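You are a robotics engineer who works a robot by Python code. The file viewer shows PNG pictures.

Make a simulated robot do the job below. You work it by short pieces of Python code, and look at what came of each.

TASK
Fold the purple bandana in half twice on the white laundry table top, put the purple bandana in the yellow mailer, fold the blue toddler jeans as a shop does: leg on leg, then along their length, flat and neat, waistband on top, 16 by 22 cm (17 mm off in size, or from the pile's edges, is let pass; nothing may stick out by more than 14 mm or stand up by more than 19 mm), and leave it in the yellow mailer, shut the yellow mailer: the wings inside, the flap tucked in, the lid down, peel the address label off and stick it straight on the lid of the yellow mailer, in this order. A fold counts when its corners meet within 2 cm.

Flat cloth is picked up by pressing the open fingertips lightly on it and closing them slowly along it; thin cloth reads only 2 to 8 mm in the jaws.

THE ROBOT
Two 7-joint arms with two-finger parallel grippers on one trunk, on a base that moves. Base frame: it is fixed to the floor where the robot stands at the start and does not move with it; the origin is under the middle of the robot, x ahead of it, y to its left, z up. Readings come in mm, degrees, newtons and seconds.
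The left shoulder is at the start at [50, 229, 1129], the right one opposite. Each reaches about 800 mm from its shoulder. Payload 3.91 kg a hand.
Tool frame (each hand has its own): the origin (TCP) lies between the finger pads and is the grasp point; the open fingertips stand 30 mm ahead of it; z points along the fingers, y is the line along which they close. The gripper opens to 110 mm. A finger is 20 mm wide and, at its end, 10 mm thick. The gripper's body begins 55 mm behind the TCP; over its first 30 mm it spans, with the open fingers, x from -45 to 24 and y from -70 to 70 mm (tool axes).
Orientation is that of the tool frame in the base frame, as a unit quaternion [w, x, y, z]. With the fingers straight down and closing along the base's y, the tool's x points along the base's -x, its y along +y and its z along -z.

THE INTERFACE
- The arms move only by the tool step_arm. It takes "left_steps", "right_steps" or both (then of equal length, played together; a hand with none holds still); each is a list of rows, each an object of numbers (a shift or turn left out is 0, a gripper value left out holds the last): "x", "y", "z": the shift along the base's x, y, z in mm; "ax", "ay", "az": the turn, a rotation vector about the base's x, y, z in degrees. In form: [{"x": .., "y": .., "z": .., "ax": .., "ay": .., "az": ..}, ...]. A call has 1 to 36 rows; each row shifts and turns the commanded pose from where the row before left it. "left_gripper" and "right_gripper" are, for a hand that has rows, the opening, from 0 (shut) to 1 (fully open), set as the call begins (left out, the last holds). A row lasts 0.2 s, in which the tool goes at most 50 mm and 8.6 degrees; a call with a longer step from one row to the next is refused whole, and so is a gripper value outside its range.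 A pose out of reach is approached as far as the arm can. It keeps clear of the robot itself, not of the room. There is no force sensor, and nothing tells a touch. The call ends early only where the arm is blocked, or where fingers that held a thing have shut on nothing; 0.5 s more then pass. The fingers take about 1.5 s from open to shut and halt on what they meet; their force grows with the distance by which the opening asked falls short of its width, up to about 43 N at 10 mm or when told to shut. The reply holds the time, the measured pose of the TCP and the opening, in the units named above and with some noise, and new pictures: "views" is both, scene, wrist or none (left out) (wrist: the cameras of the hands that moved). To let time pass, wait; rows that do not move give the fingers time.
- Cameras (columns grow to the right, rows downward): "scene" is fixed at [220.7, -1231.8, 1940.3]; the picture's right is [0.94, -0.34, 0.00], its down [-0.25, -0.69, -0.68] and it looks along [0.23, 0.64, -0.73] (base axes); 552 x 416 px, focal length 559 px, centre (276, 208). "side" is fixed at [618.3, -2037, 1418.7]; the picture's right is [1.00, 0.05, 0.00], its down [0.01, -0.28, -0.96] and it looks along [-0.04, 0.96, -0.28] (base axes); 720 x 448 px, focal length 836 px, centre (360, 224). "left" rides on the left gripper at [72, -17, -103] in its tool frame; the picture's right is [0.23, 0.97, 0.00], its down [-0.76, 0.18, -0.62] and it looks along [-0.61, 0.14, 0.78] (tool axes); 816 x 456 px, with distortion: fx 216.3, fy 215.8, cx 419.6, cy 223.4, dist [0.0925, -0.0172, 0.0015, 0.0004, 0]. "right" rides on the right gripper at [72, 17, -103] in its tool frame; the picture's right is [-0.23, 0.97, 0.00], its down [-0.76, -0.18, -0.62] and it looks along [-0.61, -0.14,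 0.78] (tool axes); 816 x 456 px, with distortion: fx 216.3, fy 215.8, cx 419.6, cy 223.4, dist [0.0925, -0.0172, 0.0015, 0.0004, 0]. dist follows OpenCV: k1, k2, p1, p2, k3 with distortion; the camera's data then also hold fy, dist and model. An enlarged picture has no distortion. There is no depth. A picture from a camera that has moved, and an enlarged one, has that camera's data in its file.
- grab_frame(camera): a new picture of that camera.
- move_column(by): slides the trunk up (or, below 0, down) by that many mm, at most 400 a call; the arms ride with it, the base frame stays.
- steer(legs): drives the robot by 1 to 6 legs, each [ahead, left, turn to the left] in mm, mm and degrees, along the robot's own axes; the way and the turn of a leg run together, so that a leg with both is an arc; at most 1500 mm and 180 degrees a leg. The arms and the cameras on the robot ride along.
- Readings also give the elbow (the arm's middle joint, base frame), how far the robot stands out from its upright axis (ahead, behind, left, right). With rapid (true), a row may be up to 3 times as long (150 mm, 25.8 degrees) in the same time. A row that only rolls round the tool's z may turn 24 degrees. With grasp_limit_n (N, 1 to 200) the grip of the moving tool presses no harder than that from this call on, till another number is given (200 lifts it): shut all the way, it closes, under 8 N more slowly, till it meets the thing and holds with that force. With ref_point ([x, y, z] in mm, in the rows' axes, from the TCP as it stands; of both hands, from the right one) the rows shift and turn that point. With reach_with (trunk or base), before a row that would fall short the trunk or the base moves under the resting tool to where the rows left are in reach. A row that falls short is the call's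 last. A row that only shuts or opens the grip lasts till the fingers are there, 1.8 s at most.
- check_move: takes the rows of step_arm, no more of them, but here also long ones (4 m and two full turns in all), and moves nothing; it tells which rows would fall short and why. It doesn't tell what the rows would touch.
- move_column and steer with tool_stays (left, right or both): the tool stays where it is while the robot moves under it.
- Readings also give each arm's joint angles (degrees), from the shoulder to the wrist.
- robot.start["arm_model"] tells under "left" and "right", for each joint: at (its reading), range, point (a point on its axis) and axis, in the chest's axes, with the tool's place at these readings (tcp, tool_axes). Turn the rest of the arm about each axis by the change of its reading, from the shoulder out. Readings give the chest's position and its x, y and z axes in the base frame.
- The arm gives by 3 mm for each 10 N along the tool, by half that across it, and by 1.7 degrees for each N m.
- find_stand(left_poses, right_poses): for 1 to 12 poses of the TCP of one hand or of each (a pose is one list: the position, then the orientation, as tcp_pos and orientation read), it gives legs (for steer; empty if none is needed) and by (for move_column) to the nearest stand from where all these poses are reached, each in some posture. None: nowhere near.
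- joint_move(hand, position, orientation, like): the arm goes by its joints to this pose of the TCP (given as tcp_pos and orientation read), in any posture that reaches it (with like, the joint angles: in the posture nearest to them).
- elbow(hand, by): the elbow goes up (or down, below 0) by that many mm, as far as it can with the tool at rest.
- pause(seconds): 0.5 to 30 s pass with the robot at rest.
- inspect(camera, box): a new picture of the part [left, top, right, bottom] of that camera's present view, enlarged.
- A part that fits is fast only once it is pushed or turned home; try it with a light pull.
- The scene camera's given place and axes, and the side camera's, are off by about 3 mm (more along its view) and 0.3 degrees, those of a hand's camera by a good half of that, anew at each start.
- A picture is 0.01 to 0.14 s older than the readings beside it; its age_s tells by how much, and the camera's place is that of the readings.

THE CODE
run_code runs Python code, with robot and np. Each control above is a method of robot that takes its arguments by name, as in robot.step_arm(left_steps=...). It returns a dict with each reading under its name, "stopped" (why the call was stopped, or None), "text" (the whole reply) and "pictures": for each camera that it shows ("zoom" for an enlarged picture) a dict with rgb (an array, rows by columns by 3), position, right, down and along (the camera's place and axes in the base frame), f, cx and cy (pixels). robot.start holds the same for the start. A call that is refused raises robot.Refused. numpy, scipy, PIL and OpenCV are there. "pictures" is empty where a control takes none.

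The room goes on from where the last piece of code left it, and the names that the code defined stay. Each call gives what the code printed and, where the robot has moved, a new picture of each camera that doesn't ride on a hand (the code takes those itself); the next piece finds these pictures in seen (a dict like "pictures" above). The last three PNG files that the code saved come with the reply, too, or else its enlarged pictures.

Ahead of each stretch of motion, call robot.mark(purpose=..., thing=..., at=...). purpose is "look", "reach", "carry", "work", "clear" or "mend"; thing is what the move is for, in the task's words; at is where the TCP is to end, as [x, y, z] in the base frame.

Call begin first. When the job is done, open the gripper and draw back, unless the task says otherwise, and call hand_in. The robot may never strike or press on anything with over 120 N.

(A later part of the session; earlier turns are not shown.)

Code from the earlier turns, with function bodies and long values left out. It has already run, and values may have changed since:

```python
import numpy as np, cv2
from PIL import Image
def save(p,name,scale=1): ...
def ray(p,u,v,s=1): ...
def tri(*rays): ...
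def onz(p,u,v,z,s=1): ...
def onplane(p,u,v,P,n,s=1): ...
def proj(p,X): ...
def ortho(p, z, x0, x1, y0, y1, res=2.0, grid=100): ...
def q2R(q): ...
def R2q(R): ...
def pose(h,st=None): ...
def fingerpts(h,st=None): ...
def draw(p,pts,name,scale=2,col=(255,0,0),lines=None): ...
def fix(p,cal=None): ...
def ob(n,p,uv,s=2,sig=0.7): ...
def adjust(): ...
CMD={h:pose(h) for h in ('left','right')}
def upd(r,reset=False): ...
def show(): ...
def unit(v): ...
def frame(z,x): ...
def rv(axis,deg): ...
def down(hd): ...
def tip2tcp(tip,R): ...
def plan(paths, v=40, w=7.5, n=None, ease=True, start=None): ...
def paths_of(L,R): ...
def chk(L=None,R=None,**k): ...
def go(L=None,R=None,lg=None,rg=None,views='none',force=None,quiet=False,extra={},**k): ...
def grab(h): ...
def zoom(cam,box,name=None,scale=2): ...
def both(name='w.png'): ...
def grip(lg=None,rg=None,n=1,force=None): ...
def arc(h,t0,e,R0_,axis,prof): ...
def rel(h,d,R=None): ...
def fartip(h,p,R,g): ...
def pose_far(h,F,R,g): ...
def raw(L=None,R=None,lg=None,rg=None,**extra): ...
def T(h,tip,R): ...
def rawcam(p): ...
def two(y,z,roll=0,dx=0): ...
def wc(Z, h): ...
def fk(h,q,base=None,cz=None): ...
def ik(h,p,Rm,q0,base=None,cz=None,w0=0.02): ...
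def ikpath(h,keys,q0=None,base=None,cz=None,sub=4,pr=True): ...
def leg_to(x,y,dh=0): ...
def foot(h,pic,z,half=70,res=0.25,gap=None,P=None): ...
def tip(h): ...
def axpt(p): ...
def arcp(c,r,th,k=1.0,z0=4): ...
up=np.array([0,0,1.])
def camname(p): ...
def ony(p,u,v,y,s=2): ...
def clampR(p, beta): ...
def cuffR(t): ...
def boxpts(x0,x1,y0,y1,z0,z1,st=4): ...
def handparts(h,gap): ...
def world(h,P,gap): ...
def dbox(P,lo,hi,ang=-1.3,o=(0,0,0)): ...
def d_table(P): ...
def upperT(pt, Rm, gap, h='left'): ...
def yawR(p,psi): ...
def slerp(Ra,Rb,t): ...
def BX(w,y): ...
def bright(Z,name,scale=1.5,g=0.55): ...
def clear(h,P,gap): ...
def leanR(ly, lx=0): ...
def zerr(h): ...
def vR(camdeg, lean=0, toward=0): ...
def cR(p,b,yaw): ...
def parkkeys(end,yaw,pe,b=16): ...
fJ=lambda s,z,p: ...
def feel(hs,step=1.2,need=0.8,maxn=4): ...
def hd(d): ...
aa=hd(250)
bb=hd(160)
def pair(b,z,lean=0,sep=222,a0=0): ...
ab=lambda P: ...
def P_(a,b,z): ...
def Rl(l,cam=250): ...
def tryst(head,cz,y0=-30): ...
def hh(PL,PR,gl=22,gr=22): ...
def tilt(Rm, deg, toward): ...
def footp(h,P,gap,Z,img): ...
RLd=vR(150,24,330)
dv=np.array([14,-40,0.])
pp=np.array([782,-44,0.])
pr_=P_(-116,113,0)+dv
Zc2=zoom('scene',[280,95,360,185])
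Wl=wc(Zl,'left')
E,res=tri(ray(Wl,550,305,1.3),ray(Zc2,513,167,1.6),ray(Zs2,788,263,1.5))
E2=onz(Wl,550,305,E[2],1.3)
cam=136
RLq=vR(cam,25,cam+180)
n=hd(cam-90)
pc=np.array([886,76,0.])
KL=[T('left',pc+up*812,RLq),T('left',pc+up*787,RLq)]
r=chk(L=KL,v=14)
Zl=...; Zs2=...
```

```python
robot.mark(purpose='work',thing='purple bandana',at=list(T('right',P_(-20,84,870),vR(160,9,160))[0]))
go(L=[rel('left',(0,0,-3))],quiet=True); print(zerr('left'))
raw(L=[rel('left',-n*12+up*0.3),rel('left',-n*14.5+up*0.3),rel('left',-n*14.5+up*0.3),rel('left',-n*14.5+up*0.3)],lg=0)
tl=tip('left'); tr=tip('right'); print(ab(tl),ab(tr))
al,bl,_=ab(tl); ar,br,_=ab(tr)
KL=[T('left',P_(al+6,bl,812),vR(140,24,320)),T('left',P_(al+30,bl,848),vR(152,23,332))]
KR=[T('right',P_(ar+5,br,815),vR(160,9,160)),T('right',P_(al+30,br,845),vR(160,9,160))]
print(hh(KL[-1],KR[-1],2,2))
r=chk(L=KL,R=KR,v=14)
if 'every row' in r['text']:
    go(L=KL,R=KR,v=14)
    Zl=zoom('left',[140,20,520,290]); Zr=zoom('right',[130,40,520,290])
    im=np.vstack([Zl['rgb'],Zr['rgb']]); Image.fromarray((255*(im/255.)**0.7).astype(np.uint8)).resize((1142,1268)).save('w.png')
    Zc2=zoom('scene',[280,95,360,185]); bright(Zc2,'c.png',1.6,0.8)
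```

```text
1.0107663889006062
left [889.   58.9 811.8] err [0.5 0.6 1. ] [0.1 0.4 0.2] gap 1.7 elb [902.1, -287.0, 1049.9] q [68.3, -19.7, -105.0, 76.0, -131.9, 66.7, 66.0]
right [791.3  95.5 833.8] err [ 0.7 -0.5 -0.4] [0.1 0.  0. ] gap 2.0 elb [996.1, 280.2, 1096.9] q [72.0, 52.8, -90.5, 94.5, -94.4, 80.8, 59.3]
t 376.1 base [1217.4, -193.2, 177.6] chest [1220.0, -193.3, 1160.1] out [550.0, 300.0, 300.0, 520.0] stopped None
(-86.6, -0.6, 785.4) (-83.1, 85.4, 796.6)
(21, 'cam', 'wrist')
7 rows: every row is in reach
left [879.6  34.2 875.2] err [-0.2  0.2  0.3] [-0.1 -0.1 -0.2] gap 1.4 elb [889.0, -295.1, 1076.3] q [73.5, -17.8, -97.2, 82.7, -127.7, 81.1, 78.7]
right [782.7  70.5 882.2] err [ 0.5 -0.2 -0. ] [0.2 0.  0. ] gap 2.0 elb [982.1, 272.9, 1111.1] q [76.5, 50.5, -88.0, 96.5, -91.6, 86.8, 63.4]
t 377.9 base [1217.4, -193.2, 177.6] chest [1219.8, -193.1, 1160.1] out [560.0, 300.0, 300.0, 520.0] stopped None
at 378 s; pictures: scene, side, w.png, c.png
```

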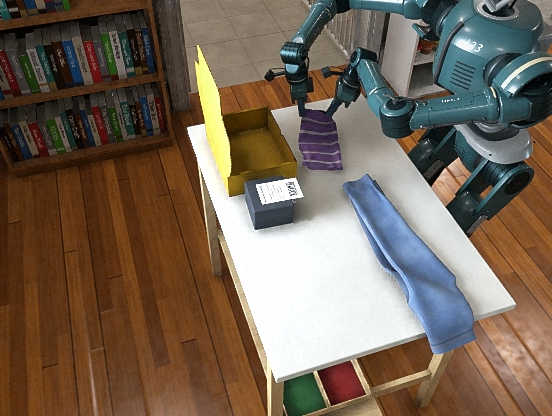

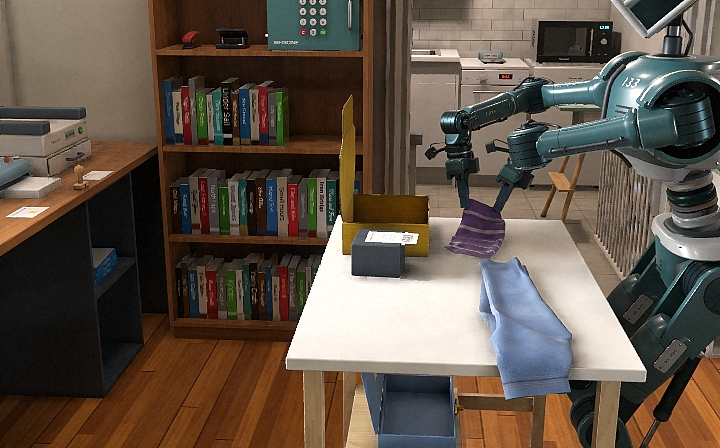

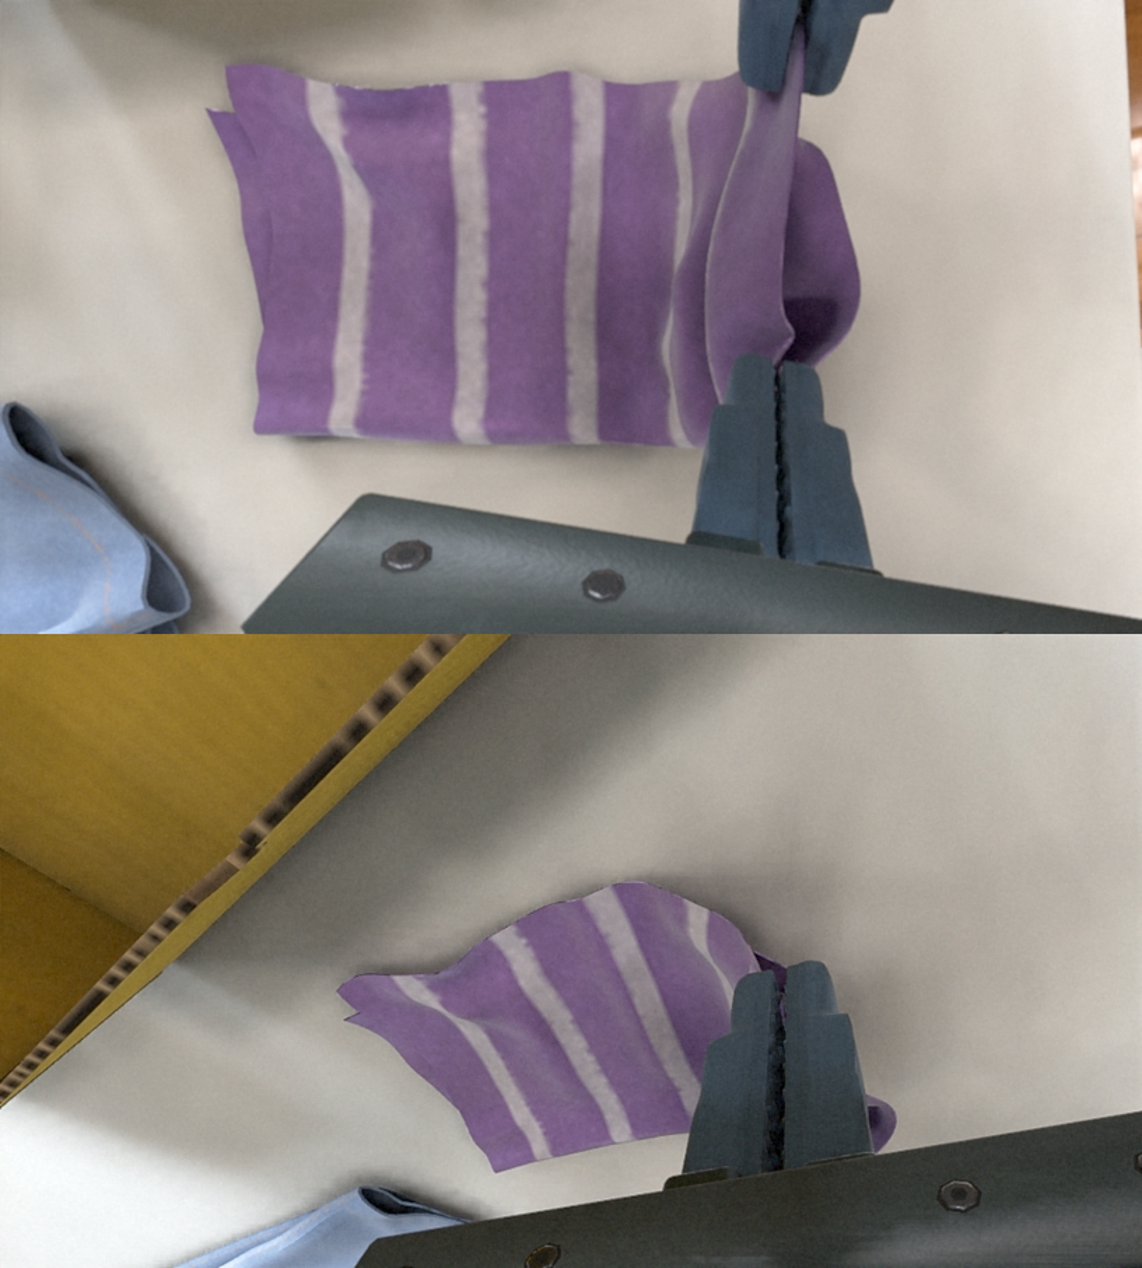

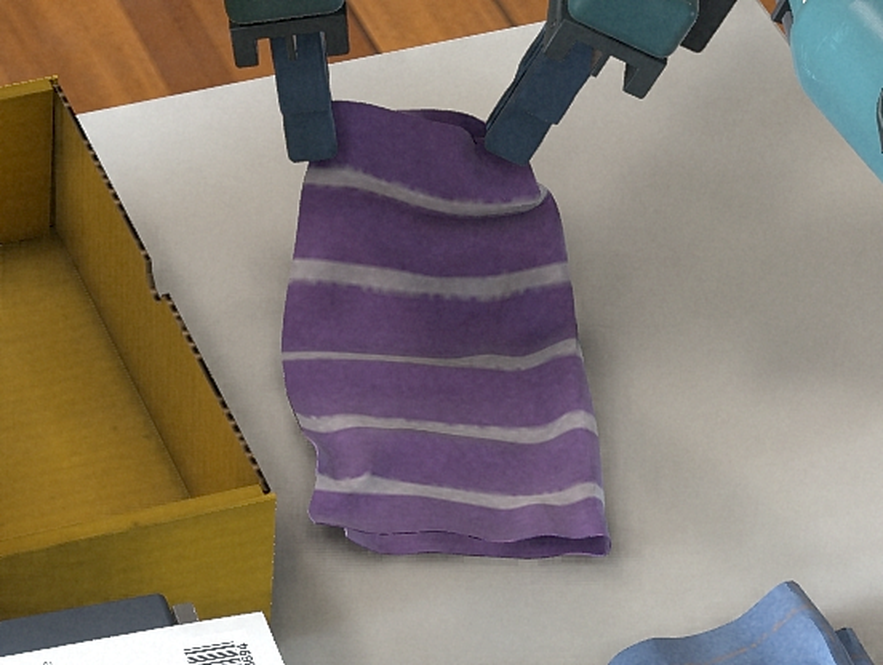

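```python
Wl=wc(Zl,'left'); Wr=wc(Zr,'right'); s=1.4
for nm,l,r_,c in [('P2',(227,66),(336,991-634),(309,519)),('Q2',(206,108),(343,1020-634),(345,529)),('E-',(255,433),(495,1172-634),(608,545))]:
    t=tri(ray(Wl,*l,s),ray(Wr,*r_,s),ray(Zc2,*c,1.6)); print(nm,t,ab(t[0]),ab(onz(Wl,*l,t[0][2],s)))
for nm,l,z_ in [('low short edge',(245,220),779),('low short edge',(262,330),782),('top short edge',(268,230),783),('free edge',(470,84),784),('free edge',(590,76),786),('crease',(470,440),785),('crease',(585,443),785)]:
    print(nm,ab(onz(Wl,*l,z_,s)))
print(ab(tip('left')),ab(tip('right')))
```

```text
P2 (array([724.7, -94.6, 787.1]), [4.3, 3.6, 2.0]) (116.3, 86.8, 787.1) (120.7, 84.9, 787.1)
Q2 (array([ 734.5, -106.1,  788.2]), [4.4, 4.4, 1.8]) (123.7, 73.6, 788.2) (128.6, 72.0, 788.2)
E- (array([ 833.5, -148.5,  786.1]), [4.7, 4.5, 1.6]) (129.7, -33.9, 786.1) (134.8, -37.2, 786.1)
low short edge (129.9, 39.8, 779.0)
low short edge (128.6, 1.6, 782.0)
top short edge (119.9, 36.7, 783.0)
free edge (47.0, 88.5, 784.0)
free edge (6.6, 94.1, 786.0)
crease (56.2, -36.1, 785.0)
crease (11.3, -35.0, 785.0)
(-56.8, -0.5, 848.2) (-56.7, 84.9, 845.0)
at 378 s; pictures: none, as the robot has not moved
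```

```python
for pit,lr in [(20,0),(12,0),(12,-3),(5,0),(20,-5)]:
    Rr_=tilt(vR(160,abs(lr),160 if lr>0 else 340),pit,250); Rl_=tilt(vR(165,26,345),pit,250)
    kr=T('right',P_(96,78,792),Rr_); kl=T('left',P_(110,-25,796),Rl_)
    print(pit,lr,clear('right',kr,16),hh(kl,kr,16,16))
```

```text
20 0 {'wall-y': (0, 'rail'), 'wall+y': (179, 'rail'), 'front': (-1, 'rail'), 'lid': (132, 'cam'), 'disp': (35, 'rail')} (27, 'cam', 'wrist')
12 0 {'wall-y': (5, 'rail'), 'wall+y': (167, 'rail'), 'front': (5, 'rail'), 'lid': (140, 'cam'), 'disp': (46, 'rail')} (27, 'cam', 'wrist')
12 -3 {'wall-y': (9, 'rail'), 'wall+y': (170, 'rail'), 'front': (7, 'rail'), 'lid': (148, 'cam'), 'disp': (48, 'rail')} (18, 'cam', 'wrist')
5 0 {'wall-y': (14, 'rail'), 'wall+y': (154, 'cam'), 'front': (13, 'rail'), 'lid': (147, 'cam'), 'disp': (57, 'rail')} (27, 'cam', 'wrist')
20 -5 {'wall-y': (8, 'rail'), 'wall+y': (184, 'rail'), 'front': (6, 'rail'), 'lid': (146, 'cam'), 'disp': (41, 'rail')} (12, 'cam', 'wrist')
at 378 s; pictures: none, as the robot has not moved
```

```python
def RRf(p,l=-2): return tilt(vR(160,abs(l),160 if l>0 else 340),p,250)
def RLf(p,cam=165): return tilt(vR(cam,26,cam+180),p,250)
KL=[T('left',P_(-12,-17,872),RLf(3,158)),T('left',P_(38,-24,868),RLf(10,162)),T('left',P_(80,-25,838),RLf(16)),T('left',P_(100,-25,810),RLf(18))]
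KR=[T('right',P_(-18,82,866),RRf(3,6)),T('right',P_(28,79,862),RRf(8,2)),T('right',P_(68,78,832),RRf(10,-1)),T('right',P_(87,78,806),RRf(10))]
print([hh(a,b,2,2) for a,b in zip(KL,KR)])
robot.mark(purpose='work',thing='purple bandana',at=list(KR[-1][0]))
r=chk(L=KL,R=KR,v=18)
if 'every row' in r['text']:
    go(L=KL,R=KR,v=18)
    Zl=zoom('left',[300,20,620,290]); Zr=zoom('right',[280,60,600,290])
    im=np.vstack([Zl['rgb'],Zr['rgb']]); Image.fromarray((255*(im/255.)**0.7).astype(np.uint8)).resize((1142,1268)).save('w.png')
    Zs2=zoom('side',[432,205,522,268]); bright(Zs2,'s.png',1.5,0.7)
```

```text
[(38, 'cam', 'wrist'), (32, 'cam', 'wrist'), (24, 'cam', 'wrist'), (21, 'cam', 'wrist')]
13 rows: every row is in reach
left [ 849.5 -126.5  835.2] err [ 0.9  0.8 -0.1] [-0.2  0.4  0.3] gap 1.4 elb [886.0, -495.0, 1034.0] q [65.6, 19.7, -97.6, 113.2, -142.3, 67.1, 93.9]
right [744.8 -74.3 842.2] err [ 1.1 -0.7 -0.9] [ 0.1 -0.2 -0.2] gap 2.0 elb [896.0, 142.2, 1088.0] q [76.2, 21.0, -94.3, 83.5, -105.2, 89.3, 82.0]
t 381.3 base [1217.4, -193.2, 177.6] chest [1219.9, -193.1, 1160.2] out [570.0, 300.0, 370.0, 380.0] stopped None
at 381 s; pictures: scene, side, w.png, s.png
```

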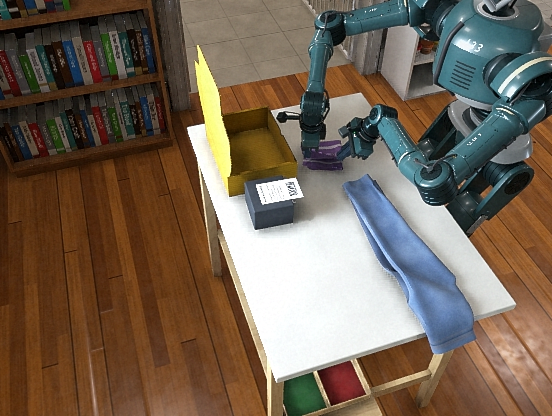

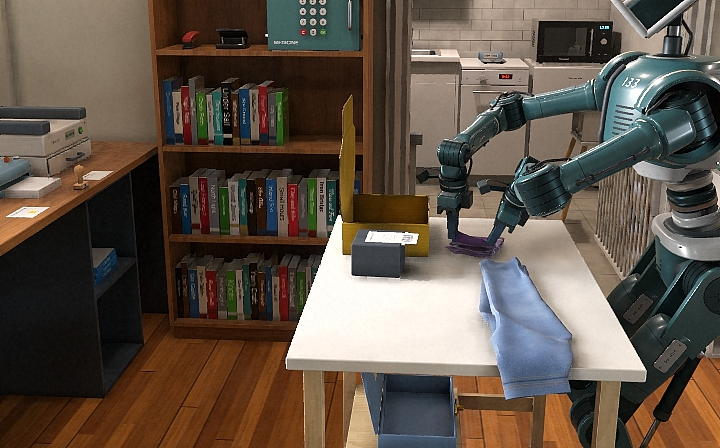

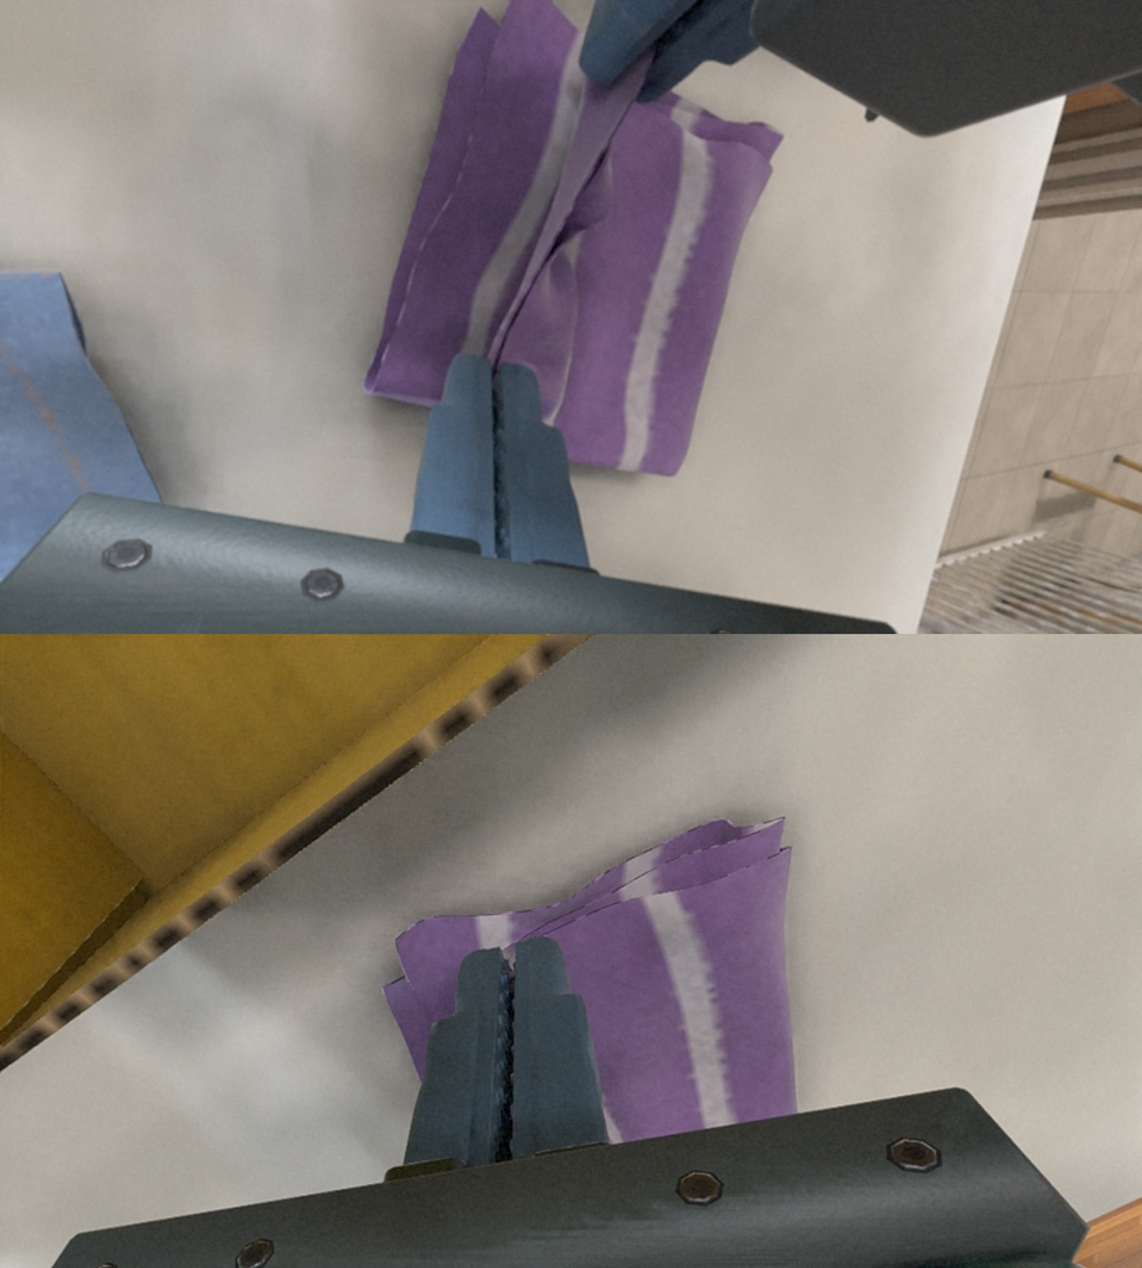

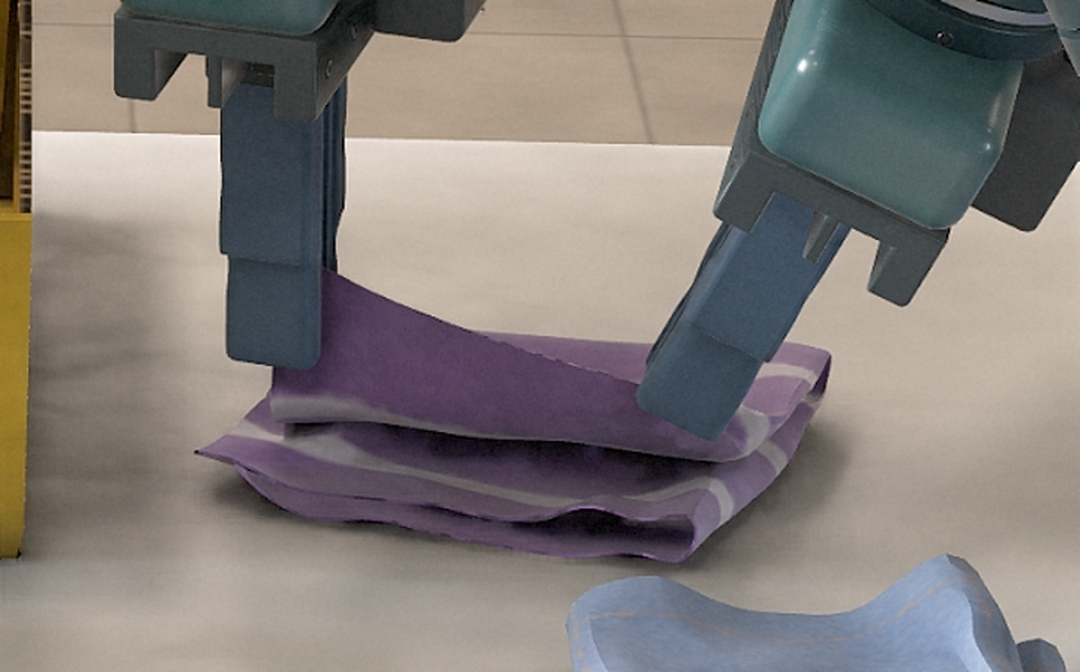

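```python
Wl=wc(Zl,'left'); Wr=wc(Zr,'right'); s=1.4
for nm,r_,l,sd in [('P2',(396,941-634),None,(195,453)),('Q2',(384,989-634),(483,9),(234,464))]:
    t=tri(ray(Wr,*r_,s),ray(Zs2,*sd,1.5)); print(nm,t,ab(t[0]),ab(onz(Wr,*r_,787,s)))
    if l: print('  left',ab(onz(Wl,*l,787,s)))
t=tri(ray(Wl,366,391,s),ray(Zs2,693,540,1.5)); print('E-',t,ab(t[0]),ab(onz(Wl,366,391,784,s)))
print('crease',ab(onz(Wl,440,404,784,s)),'nose crease',ab(onz(Wl,678,474,790,s)),'nose open',ab(onz(Wr,790,848-634,790,s)))
print(ab(tip('left')),ab(tip('right')))
```

```text
P2 (array([725.1, -92. , 785.7]), [1.4, 1.4]) (113.7, 87.3, 785.7) (114.0, 89.2, 787.0)
Q2 (array([ 733.4, -103. ,  786.8]), [1.5, 1.5]) (121.2, 75.7, 786.8) (121.7, 77.3, 787.0)
  left (124.1, 72.8, 787.0)
E- (array([ 835.5, -148.7,  786.4]), [1.6, 1.6]) (129.2, -35.9, 786.4) (128.2, -37.6, 784.0)
crease (103.2, -35.7, 784.0) nose crease (-3.6, -37.9, 790.0) nose open (8.8, 84.3, 790.0)
(99.2, -25.4, 809.9) (87.2, 76.6, 805.1)
at 381 s; pictures: none, as the robot has not moved
```

```python
kr=T('right',P_(96,81,786),RRf(6,-1)); kl=T('left',P_(110,-29,793),RLf(10))
print(clear('right',(kr[0]+aa*14,kr[1]),30),hh(kl,kr,24,30))
robot.mark(purpose='work',thing='purple bandana',at=list(kr[0]))
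go(L=[T('left',P_(108,-28,802),RLf(14)),kl],R=[T('right',P_(94,80,796),RRf(8,-1)),kr],v=7,quiet=True)
Zl=zoom('left',[320,60,580,290]); Zr=zoom('right',[300,90,560,290])
im=np.hstack([Zl['rgb'],Zr['rgb']]); Image.fromarray((255*(im/255.)**0.7).astype(np.uint8)).save('w.png')
Zs2=zoom('side',[432,205,522,268]); bright(Zs2,'s.png',1.5,0.7); show()
```

```text
{'wall-y': (6, 'rail'), 'wall+y': (167, 'cam'), 'front': (6, 'rail'), 'lid': (141, 'cam'), 'disp': (41, 'rail')} (31, 'cam', 'wrist')
left [ 848.4 -133.2  820.6] err [-1.8  1.4  1.5] [0.4 0.2 0.1] gap 1.4 elb [881.0, -478.2, 1038.2] q [67.0, 16.5, -101.0, 111.1, -143.1, 72.3, 94.1]
right [739.6 -80.5 822.6] err [ 1.6 -1.6 -0.8] [-0.1 -0.3  0.1] gap 2.0 elb [899.0, 143.9, 1075.0] q [73.7, 21.3, -93.6, 81.6, -105.6, 84.4, 79.9]
t 382.8 base [1217.4, -193.2, 177.6] chest [1219.8, -193.0, 1159.7] out [580.0, 300.0, 360.0, 380.0] stopped None
at 383 s; pictures: scene, side, w.png, s.png
```

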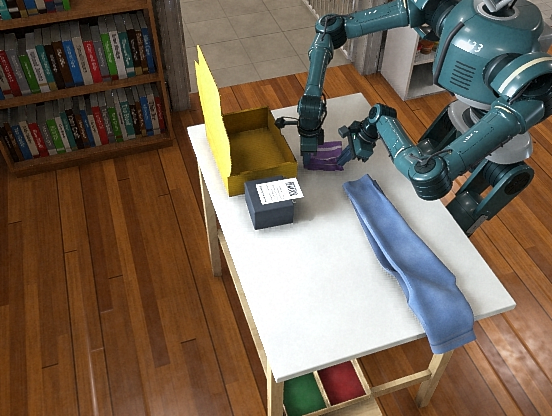

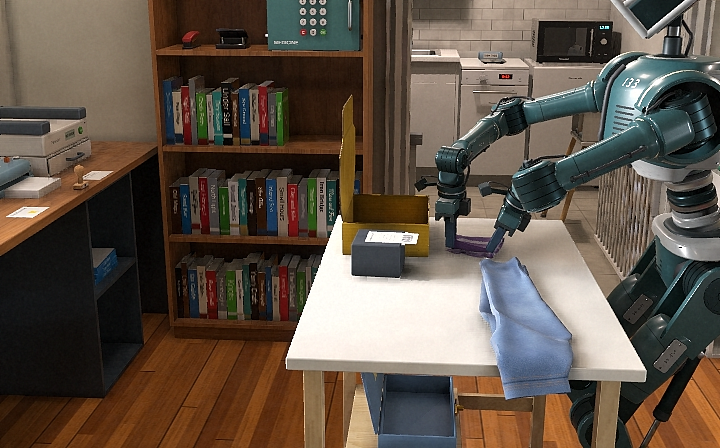

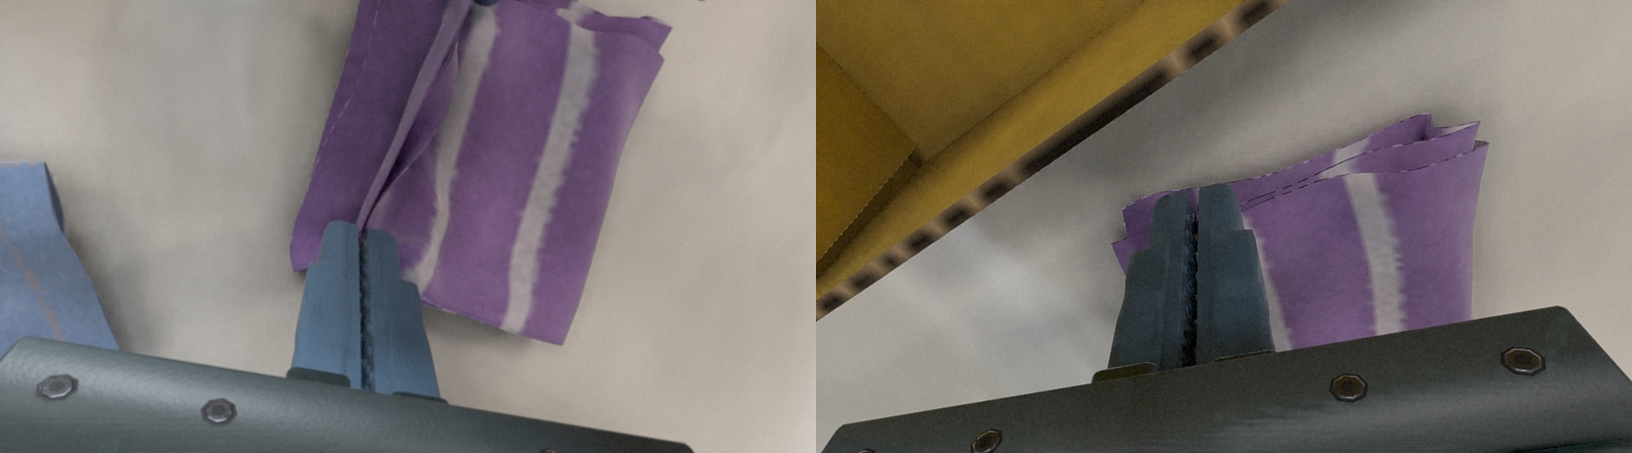

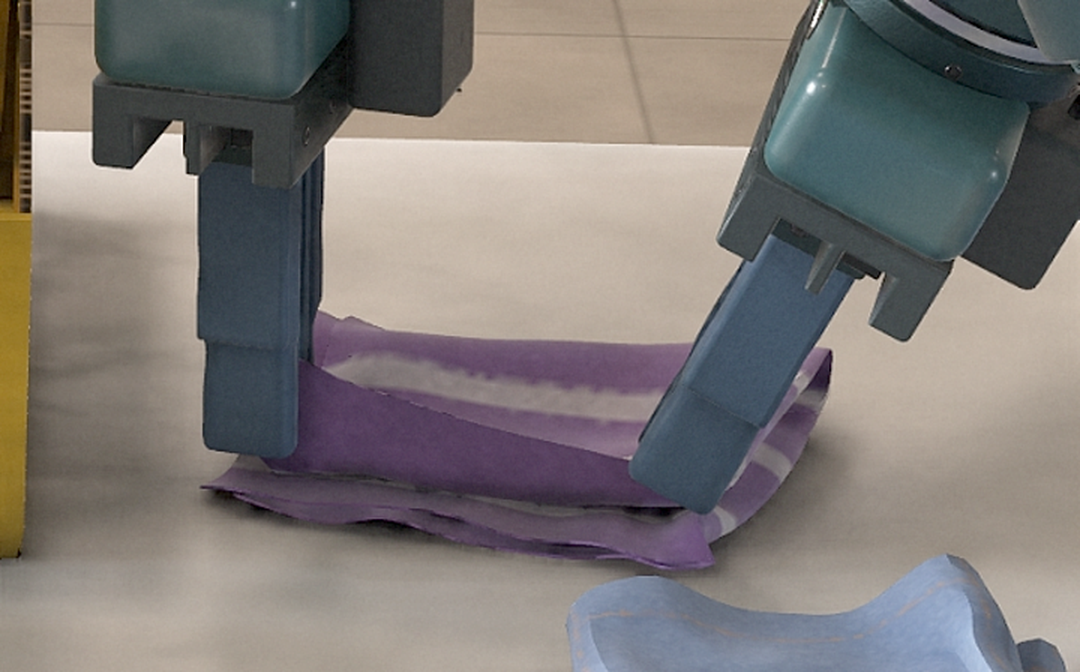

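```python
robot.mark(purpose='clear',thing='purple bandana',at=list(CMD['right'][0]+aa*12+up*30))
raw(L=[rel('left',aa*10+bb*1.5+up*2)]*2,R=[rel('right',aa*12-bb*1.5+up*2)]*2,lg=24,rg=28)
go(L=[rel('left',aa*5+up*8),T('left',tip('left')+aa*5+up*32,RLf(0))],R=[rel('right',aa*4+up*9),T('right',tip('right')+aa*4+up*34,RRf(1,0))],v=12,quiet=True)
Zl=zoom('left',[320,30,580,260]); Zr=zoom('right',[320,90,540,260])
bright(Zl,'l.png',1.3,0.7); bright(Zr,'r.png',1.3,0.65)
Zs2=zoom('side',[436,215,516,268]); bright(Zs2,'s.png',1.6,0.7)
```

```text
left [ 846.2 -143.5  820.9] err [ 0.8 -0.  -0.2] [-0.   0.   0.1] gap 24.5 elb [881.9, -487.1, 1040.1] q [67.3, 18.3, -101.0, 112.2, -142.7, 72.0, 93.3]
right [736.1 -90.9 825.6] err [ 0.8 -0.2  0.2] [0.  0.1 0.1] gap 28.2 elb [896.0, 133.8, 1076.0] q [74.0, 19.5, -93.4, 80.2, -105.7, 84.7, 80.3]
t 383.8 base [1217.4, -193.2, 177.6] chest [1219.7, -193.0, 1159.6] out [580.0, 300.0, 360.0, 370.0] stopped None
at 385 s; pictures: scene, side, l.png, r.png, s.png
```

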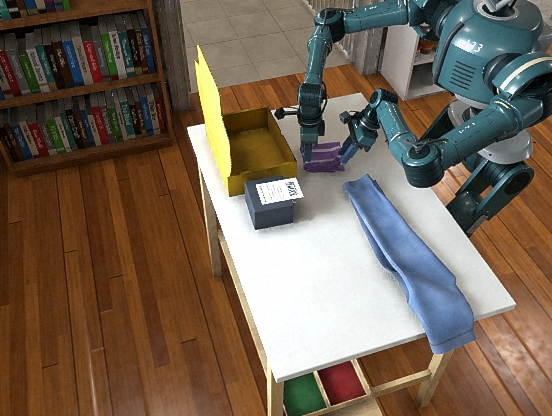

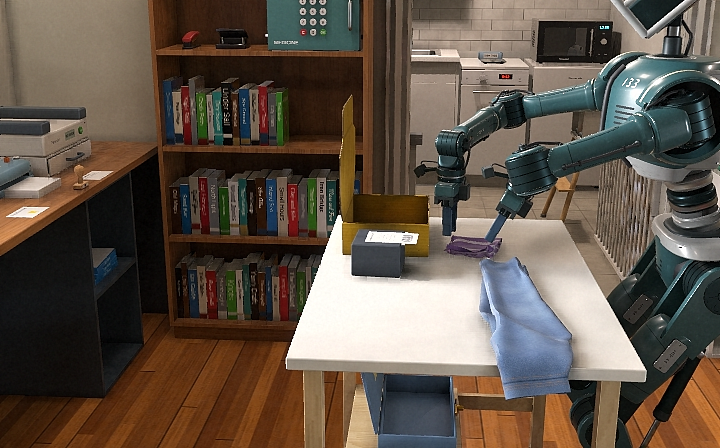

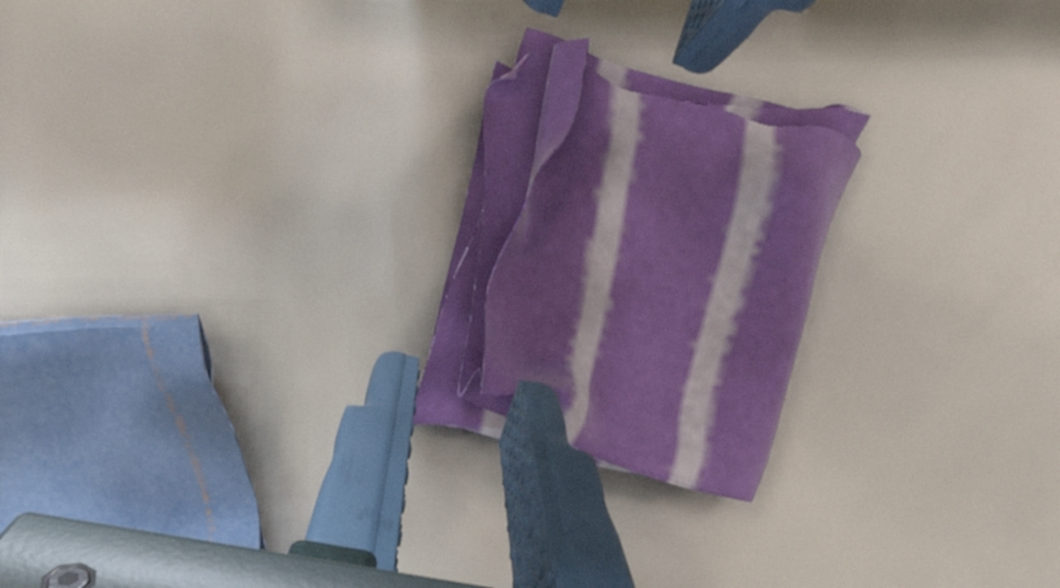

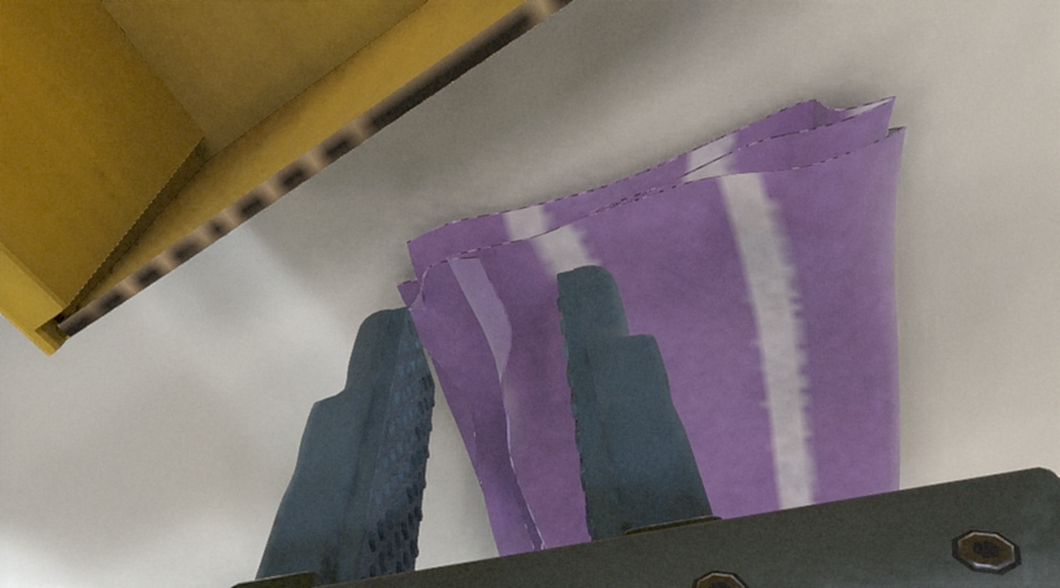

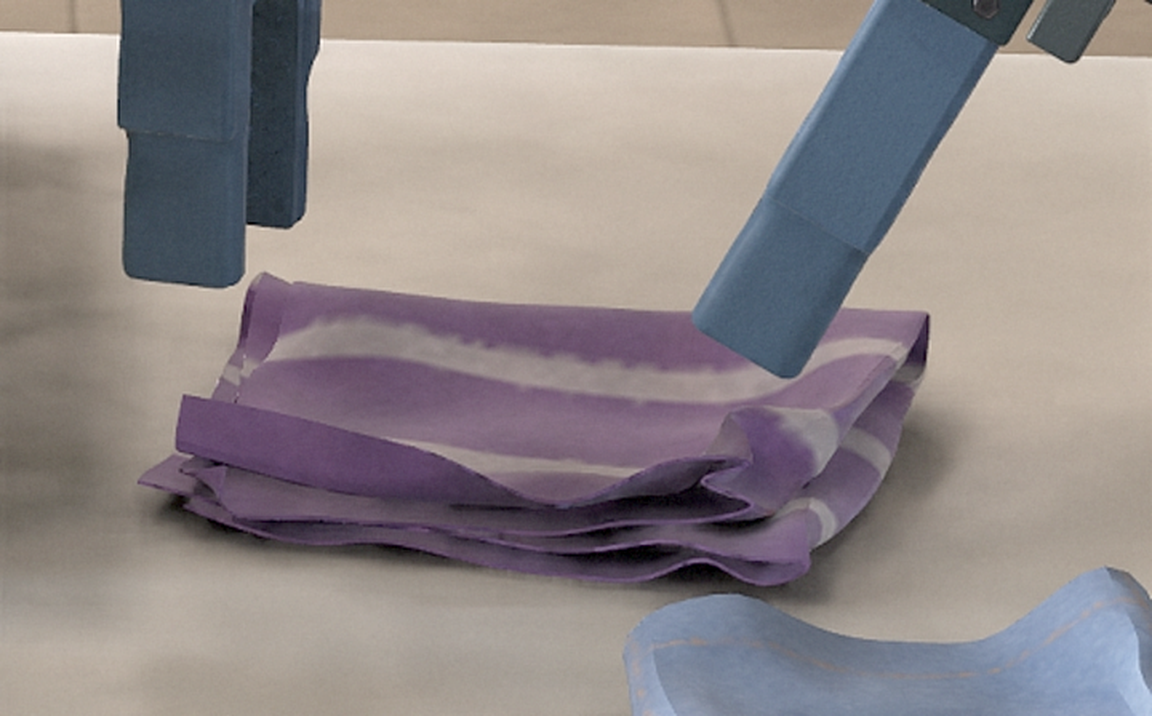

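```python
Wl=wc(Zl,'left'); Wr=wc(Zr,'right')
cs={}
for nm,r_,l,sd in [('P2',(407,241),(526,28),(138,481)),('Q2',(398,286),(497,62),(187,503)),('P1',(412,305),(505,78),(215,468)),('Q1',(478,258),(589,39),(183,396)),('Q1base',(449,258),(553,44),(177,449))]:
    t=tri(ray(Wr,*r_,1.3),ray(Wl,*l,1.3),ray(Zs2,*sd,1.6)); cs[nm]=t[0]; print(nm,t,ab(t[0]))
for nm,l,sd in [('E-',(412,423),(808,572)),('E+a',(459,393),(750,508)),('E+b',(483,392),(745,465))]:
    t=tri(ray(Wl,*l,1.3),ray(Zs2,*sd,1.6)); cs[nm]=t[0]; print(nm,t,ab(t[0]))
print(ab(tip('left')),ab(tip('right')))
```

```text
P2 (array([ 722. , -109.6,  782.1]), [2.6, 2.3, 2.2]) (131.3, 84.2, 782.1)
Q2 (array([ 730.4, -118.7,  781. ]), [2.6, 2.2, 2.2]) (137.0, 73.2, 781.0)
P1 (array([ 735.6, -117.1,  786.2]), [3.4, 3.1, 2.9]) (133.7, 68.8, 786.2)
Q1 (array([730.5, -94.4, 793.6]), [2.1, 1.5, 1.9]) (114.1, 81.4, 793.6)
Q1base (array([ 729. , -102.5,  786.3]), [2.2, 2.0, 2.0]) (122.2, 80.0, 786.3)
E- (array([ 838.9, -154.9,  784.3]), [1.4, 1.4]) (133.9, -41.2, 784.3)
E+a (array([ 829.8, -138.8,  790.5]), [1.0, 1.0]) (121.9, -27.1, 790.5)
E+b (array([ 829.5, -131.6,  796.1]), [1.1, 1.1]) (115.2, -24.4, 796.1)
(124.2, -28.6, 826.6) (112.0, 78.3, 822.2)
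at 385 s; pictures: none, as the robot has not moved
```

```python
Rpin=tilt(vR(160,0.5,160),1.5,70); Lpin=tilt(vR(160,22,340),7,250)
kr=T('right',P_(98,75,781),Rpin); kl=T('left',P_(117,-27,788),Lpin)
print(hh(kl,kr,24,3),clear('right',(kr[0]+aa*13,kr[1]),28))
robot.mark(purpose='work',thing='purple bandana',at=list(kr[0]))
go(L=[T('left',P_(119,-27,808),Lpin),kl],R=[T('right',P_(98,76,808),Rpin),kr],rg=4,v=9,quiet=True)
print(zerr('left'),zerr('right'))
Zl=zoom('left',[340,90,560,280]); Zr=zoom('right',[320,120,520,270])
im=np.hstack([Zl['rgb'],Zr['rgb']]); Image.fromarray((255*(im/255.)**0.65).astype(np.uint8)).save('w.png')
Zs2=zoom('side',[436,215,516,268]); bright(Zs2,'s.png',1.6,0.7)
```

```text
(17, 'cam', 'wrist') {'wall-y': (10, 'rail'), 'wall+y': (150, 'cam'), 'front': (9, 'rail'), 'lid': (150, 'cam'), 'disp': (51, 'rail')}
-0.5081830014268007 -0.38857783263222245
at 387 s; pictures: scene, side, w.png, s.png
```

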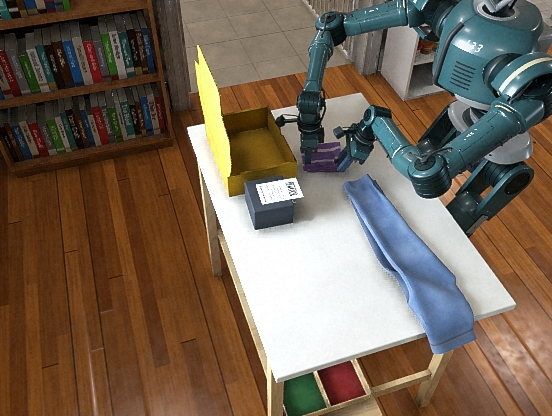

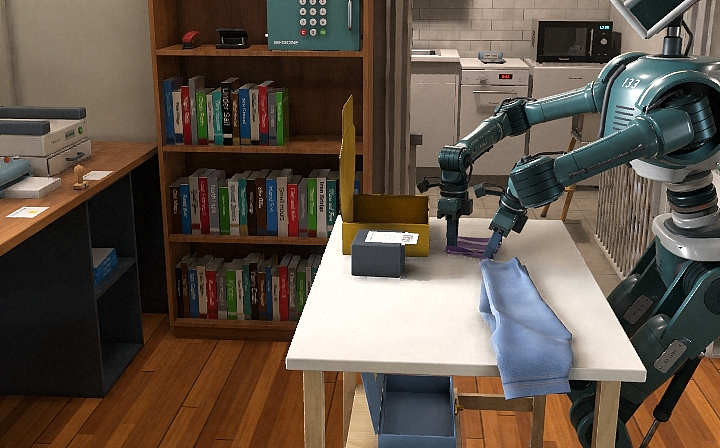

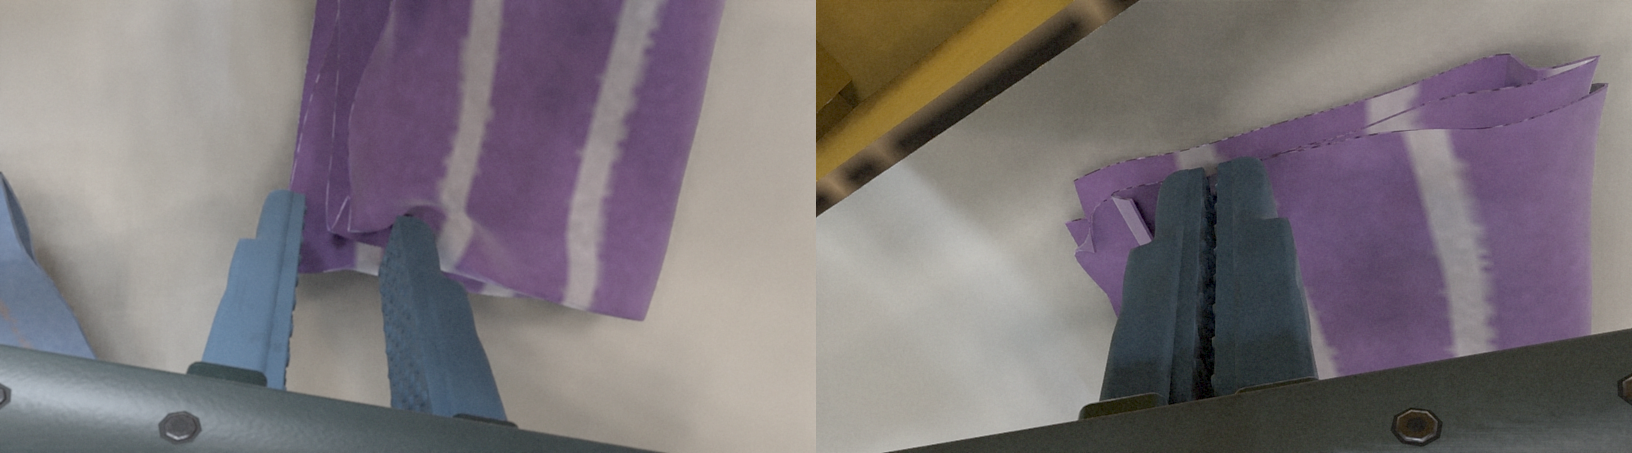

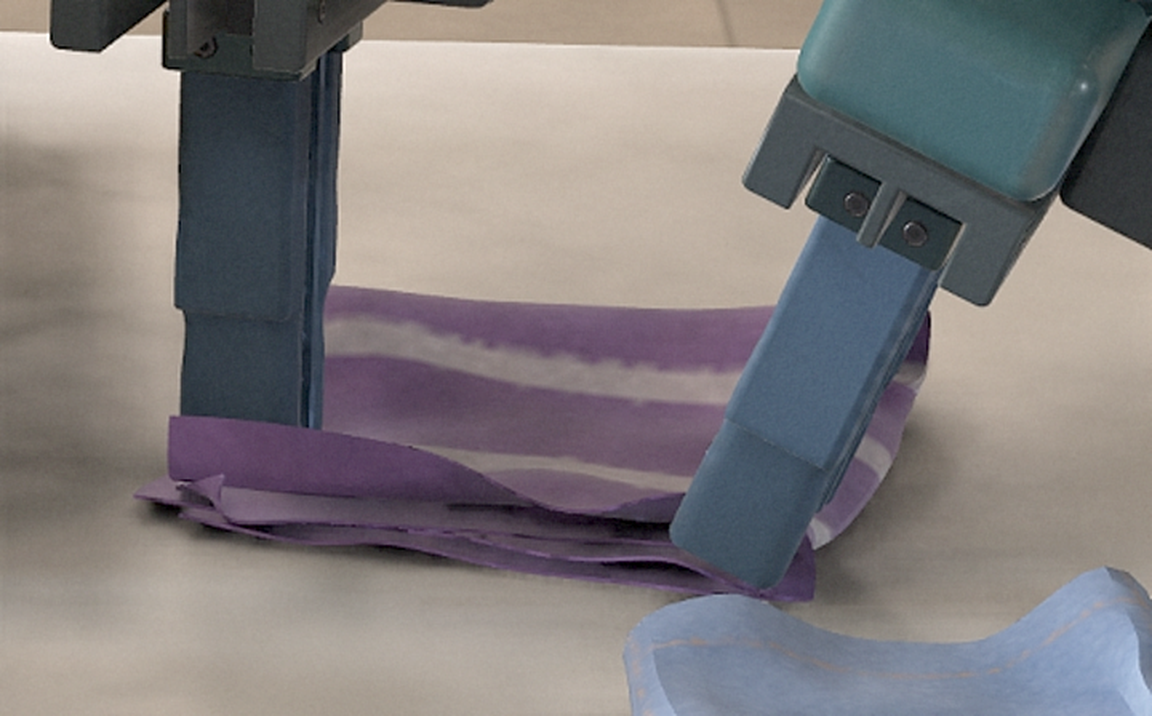

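```python
go(L=[rel('left',-aa*1.5-up*2.5)],R=[rel('right',-up*2.2)],quiet=True)
feel(['left','right'],step=1.2,need=0.5,maxn=3)
raw(L=[rel('left',aa*4),rel('left',aa*7),rel('left',aa*7),rel('left',aa*7)],R=[rel('right',aa*9),rel('right',aa*12),rel('right',aa*12),rel('right',aa*12)],lg=11,rg=28)
Zl=zoom('left',[340,90,560,280]); Zr=zoom('right',[320,120,520,270])
im=np.hstack([Zl['rgb'],Zr['rgb']]); Image.fromarray((255*(im/255.)**0.65).astype(np.uint8)).save('w.png')
Zs2=zoom('side',[436,215,516,268]); bright(Zs2,'s.png',1.6,0.7)
```

```text
{'left': np.float64(0.2), 'right': np.float64(0.6)}
{'left': np.float64(1.1), 'right': np.float64(0.6)}
left [ 843.3 -144.2  811.5] err [0.9 0.7 0.3] [-0.1  0.2  0. ] gap 10.2 elb [877.9, -482.1, 1045.0] q [68.5, 17.4, -101.8, 109.1, -137.3, 70.3, 85.2]
right [740.  -90.3 817.1] err [ 0.6 -0.1  0.7] [ 0.1 -0.   0.1] gap 27.9 elb [907.0, 157.1, 1068.1] q [72.0, 24.0, -91.9, 83.8, -104.8, 78.0, 78.9]
t 389.2 base [1217.4, -193.1, 177.6] chest [1220.2, -193.2, 1158.9] out [570.0, 300.0, 360.0, 400.0] stopped None
at 389 s; pictures: scene, side, w.png, s.png
```

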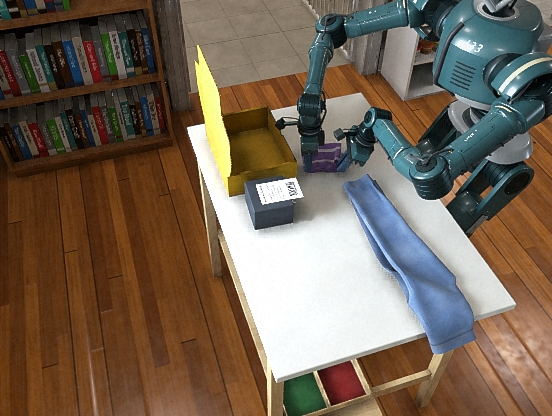

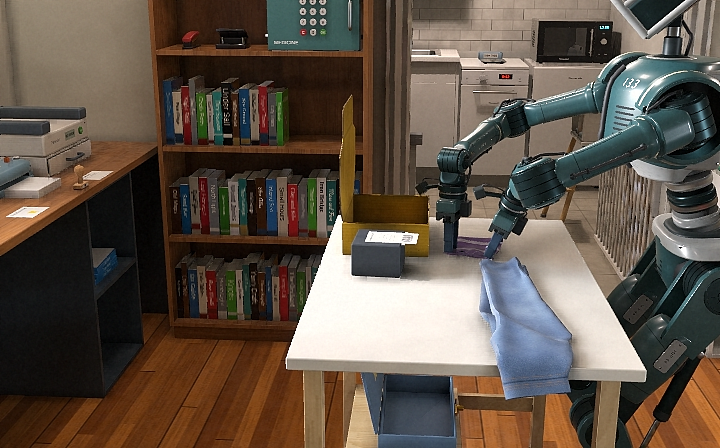

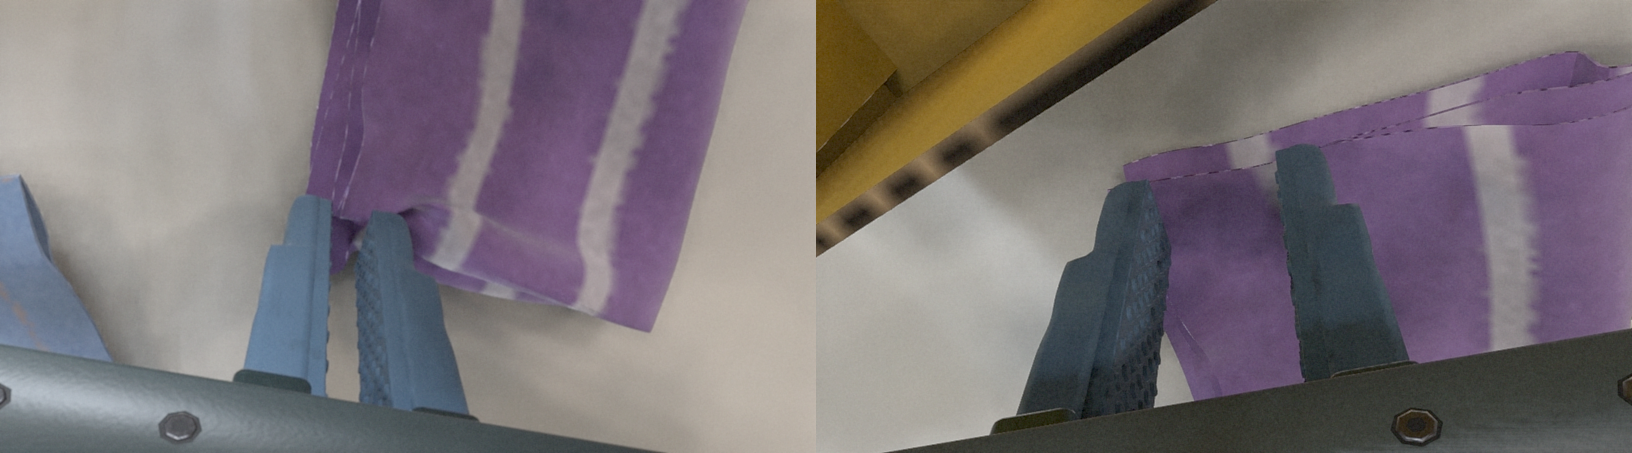

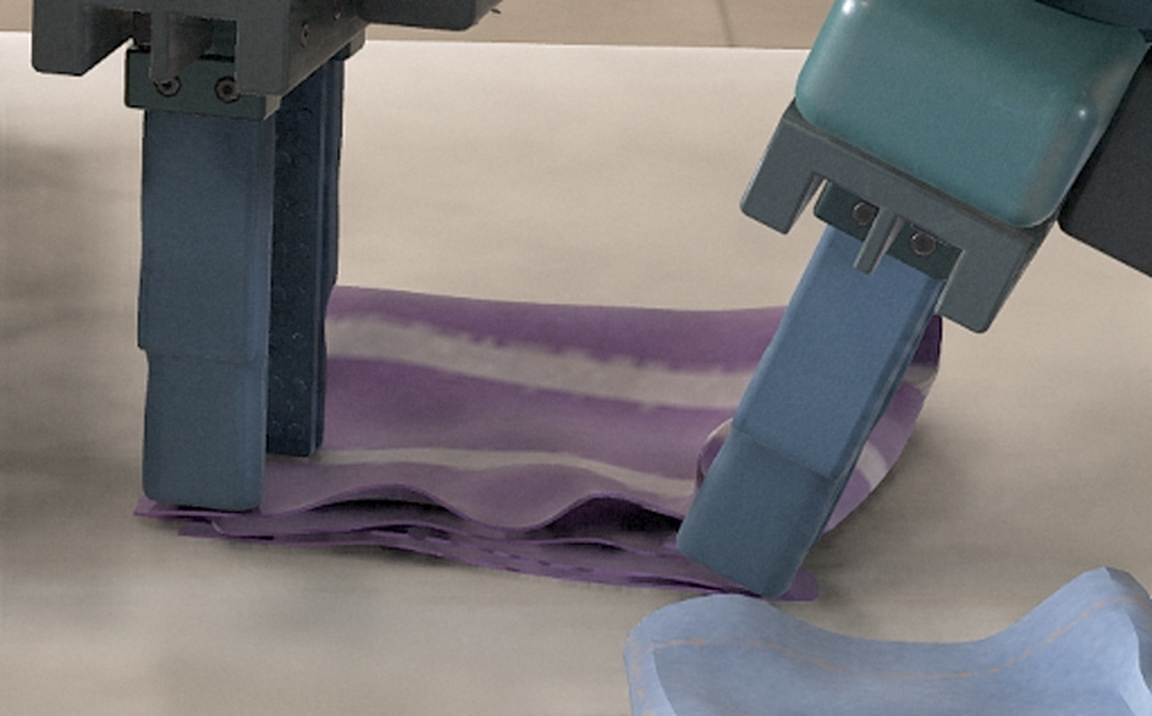

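```python
import time
print(tip('left'),tip('right'))
```

```text
[ 830.28914151 -138.71735199  784.61764699] [738.48326547 -92.78880206 779.51037661]
at 389 s; pictures: none, as the robot has not moved
```

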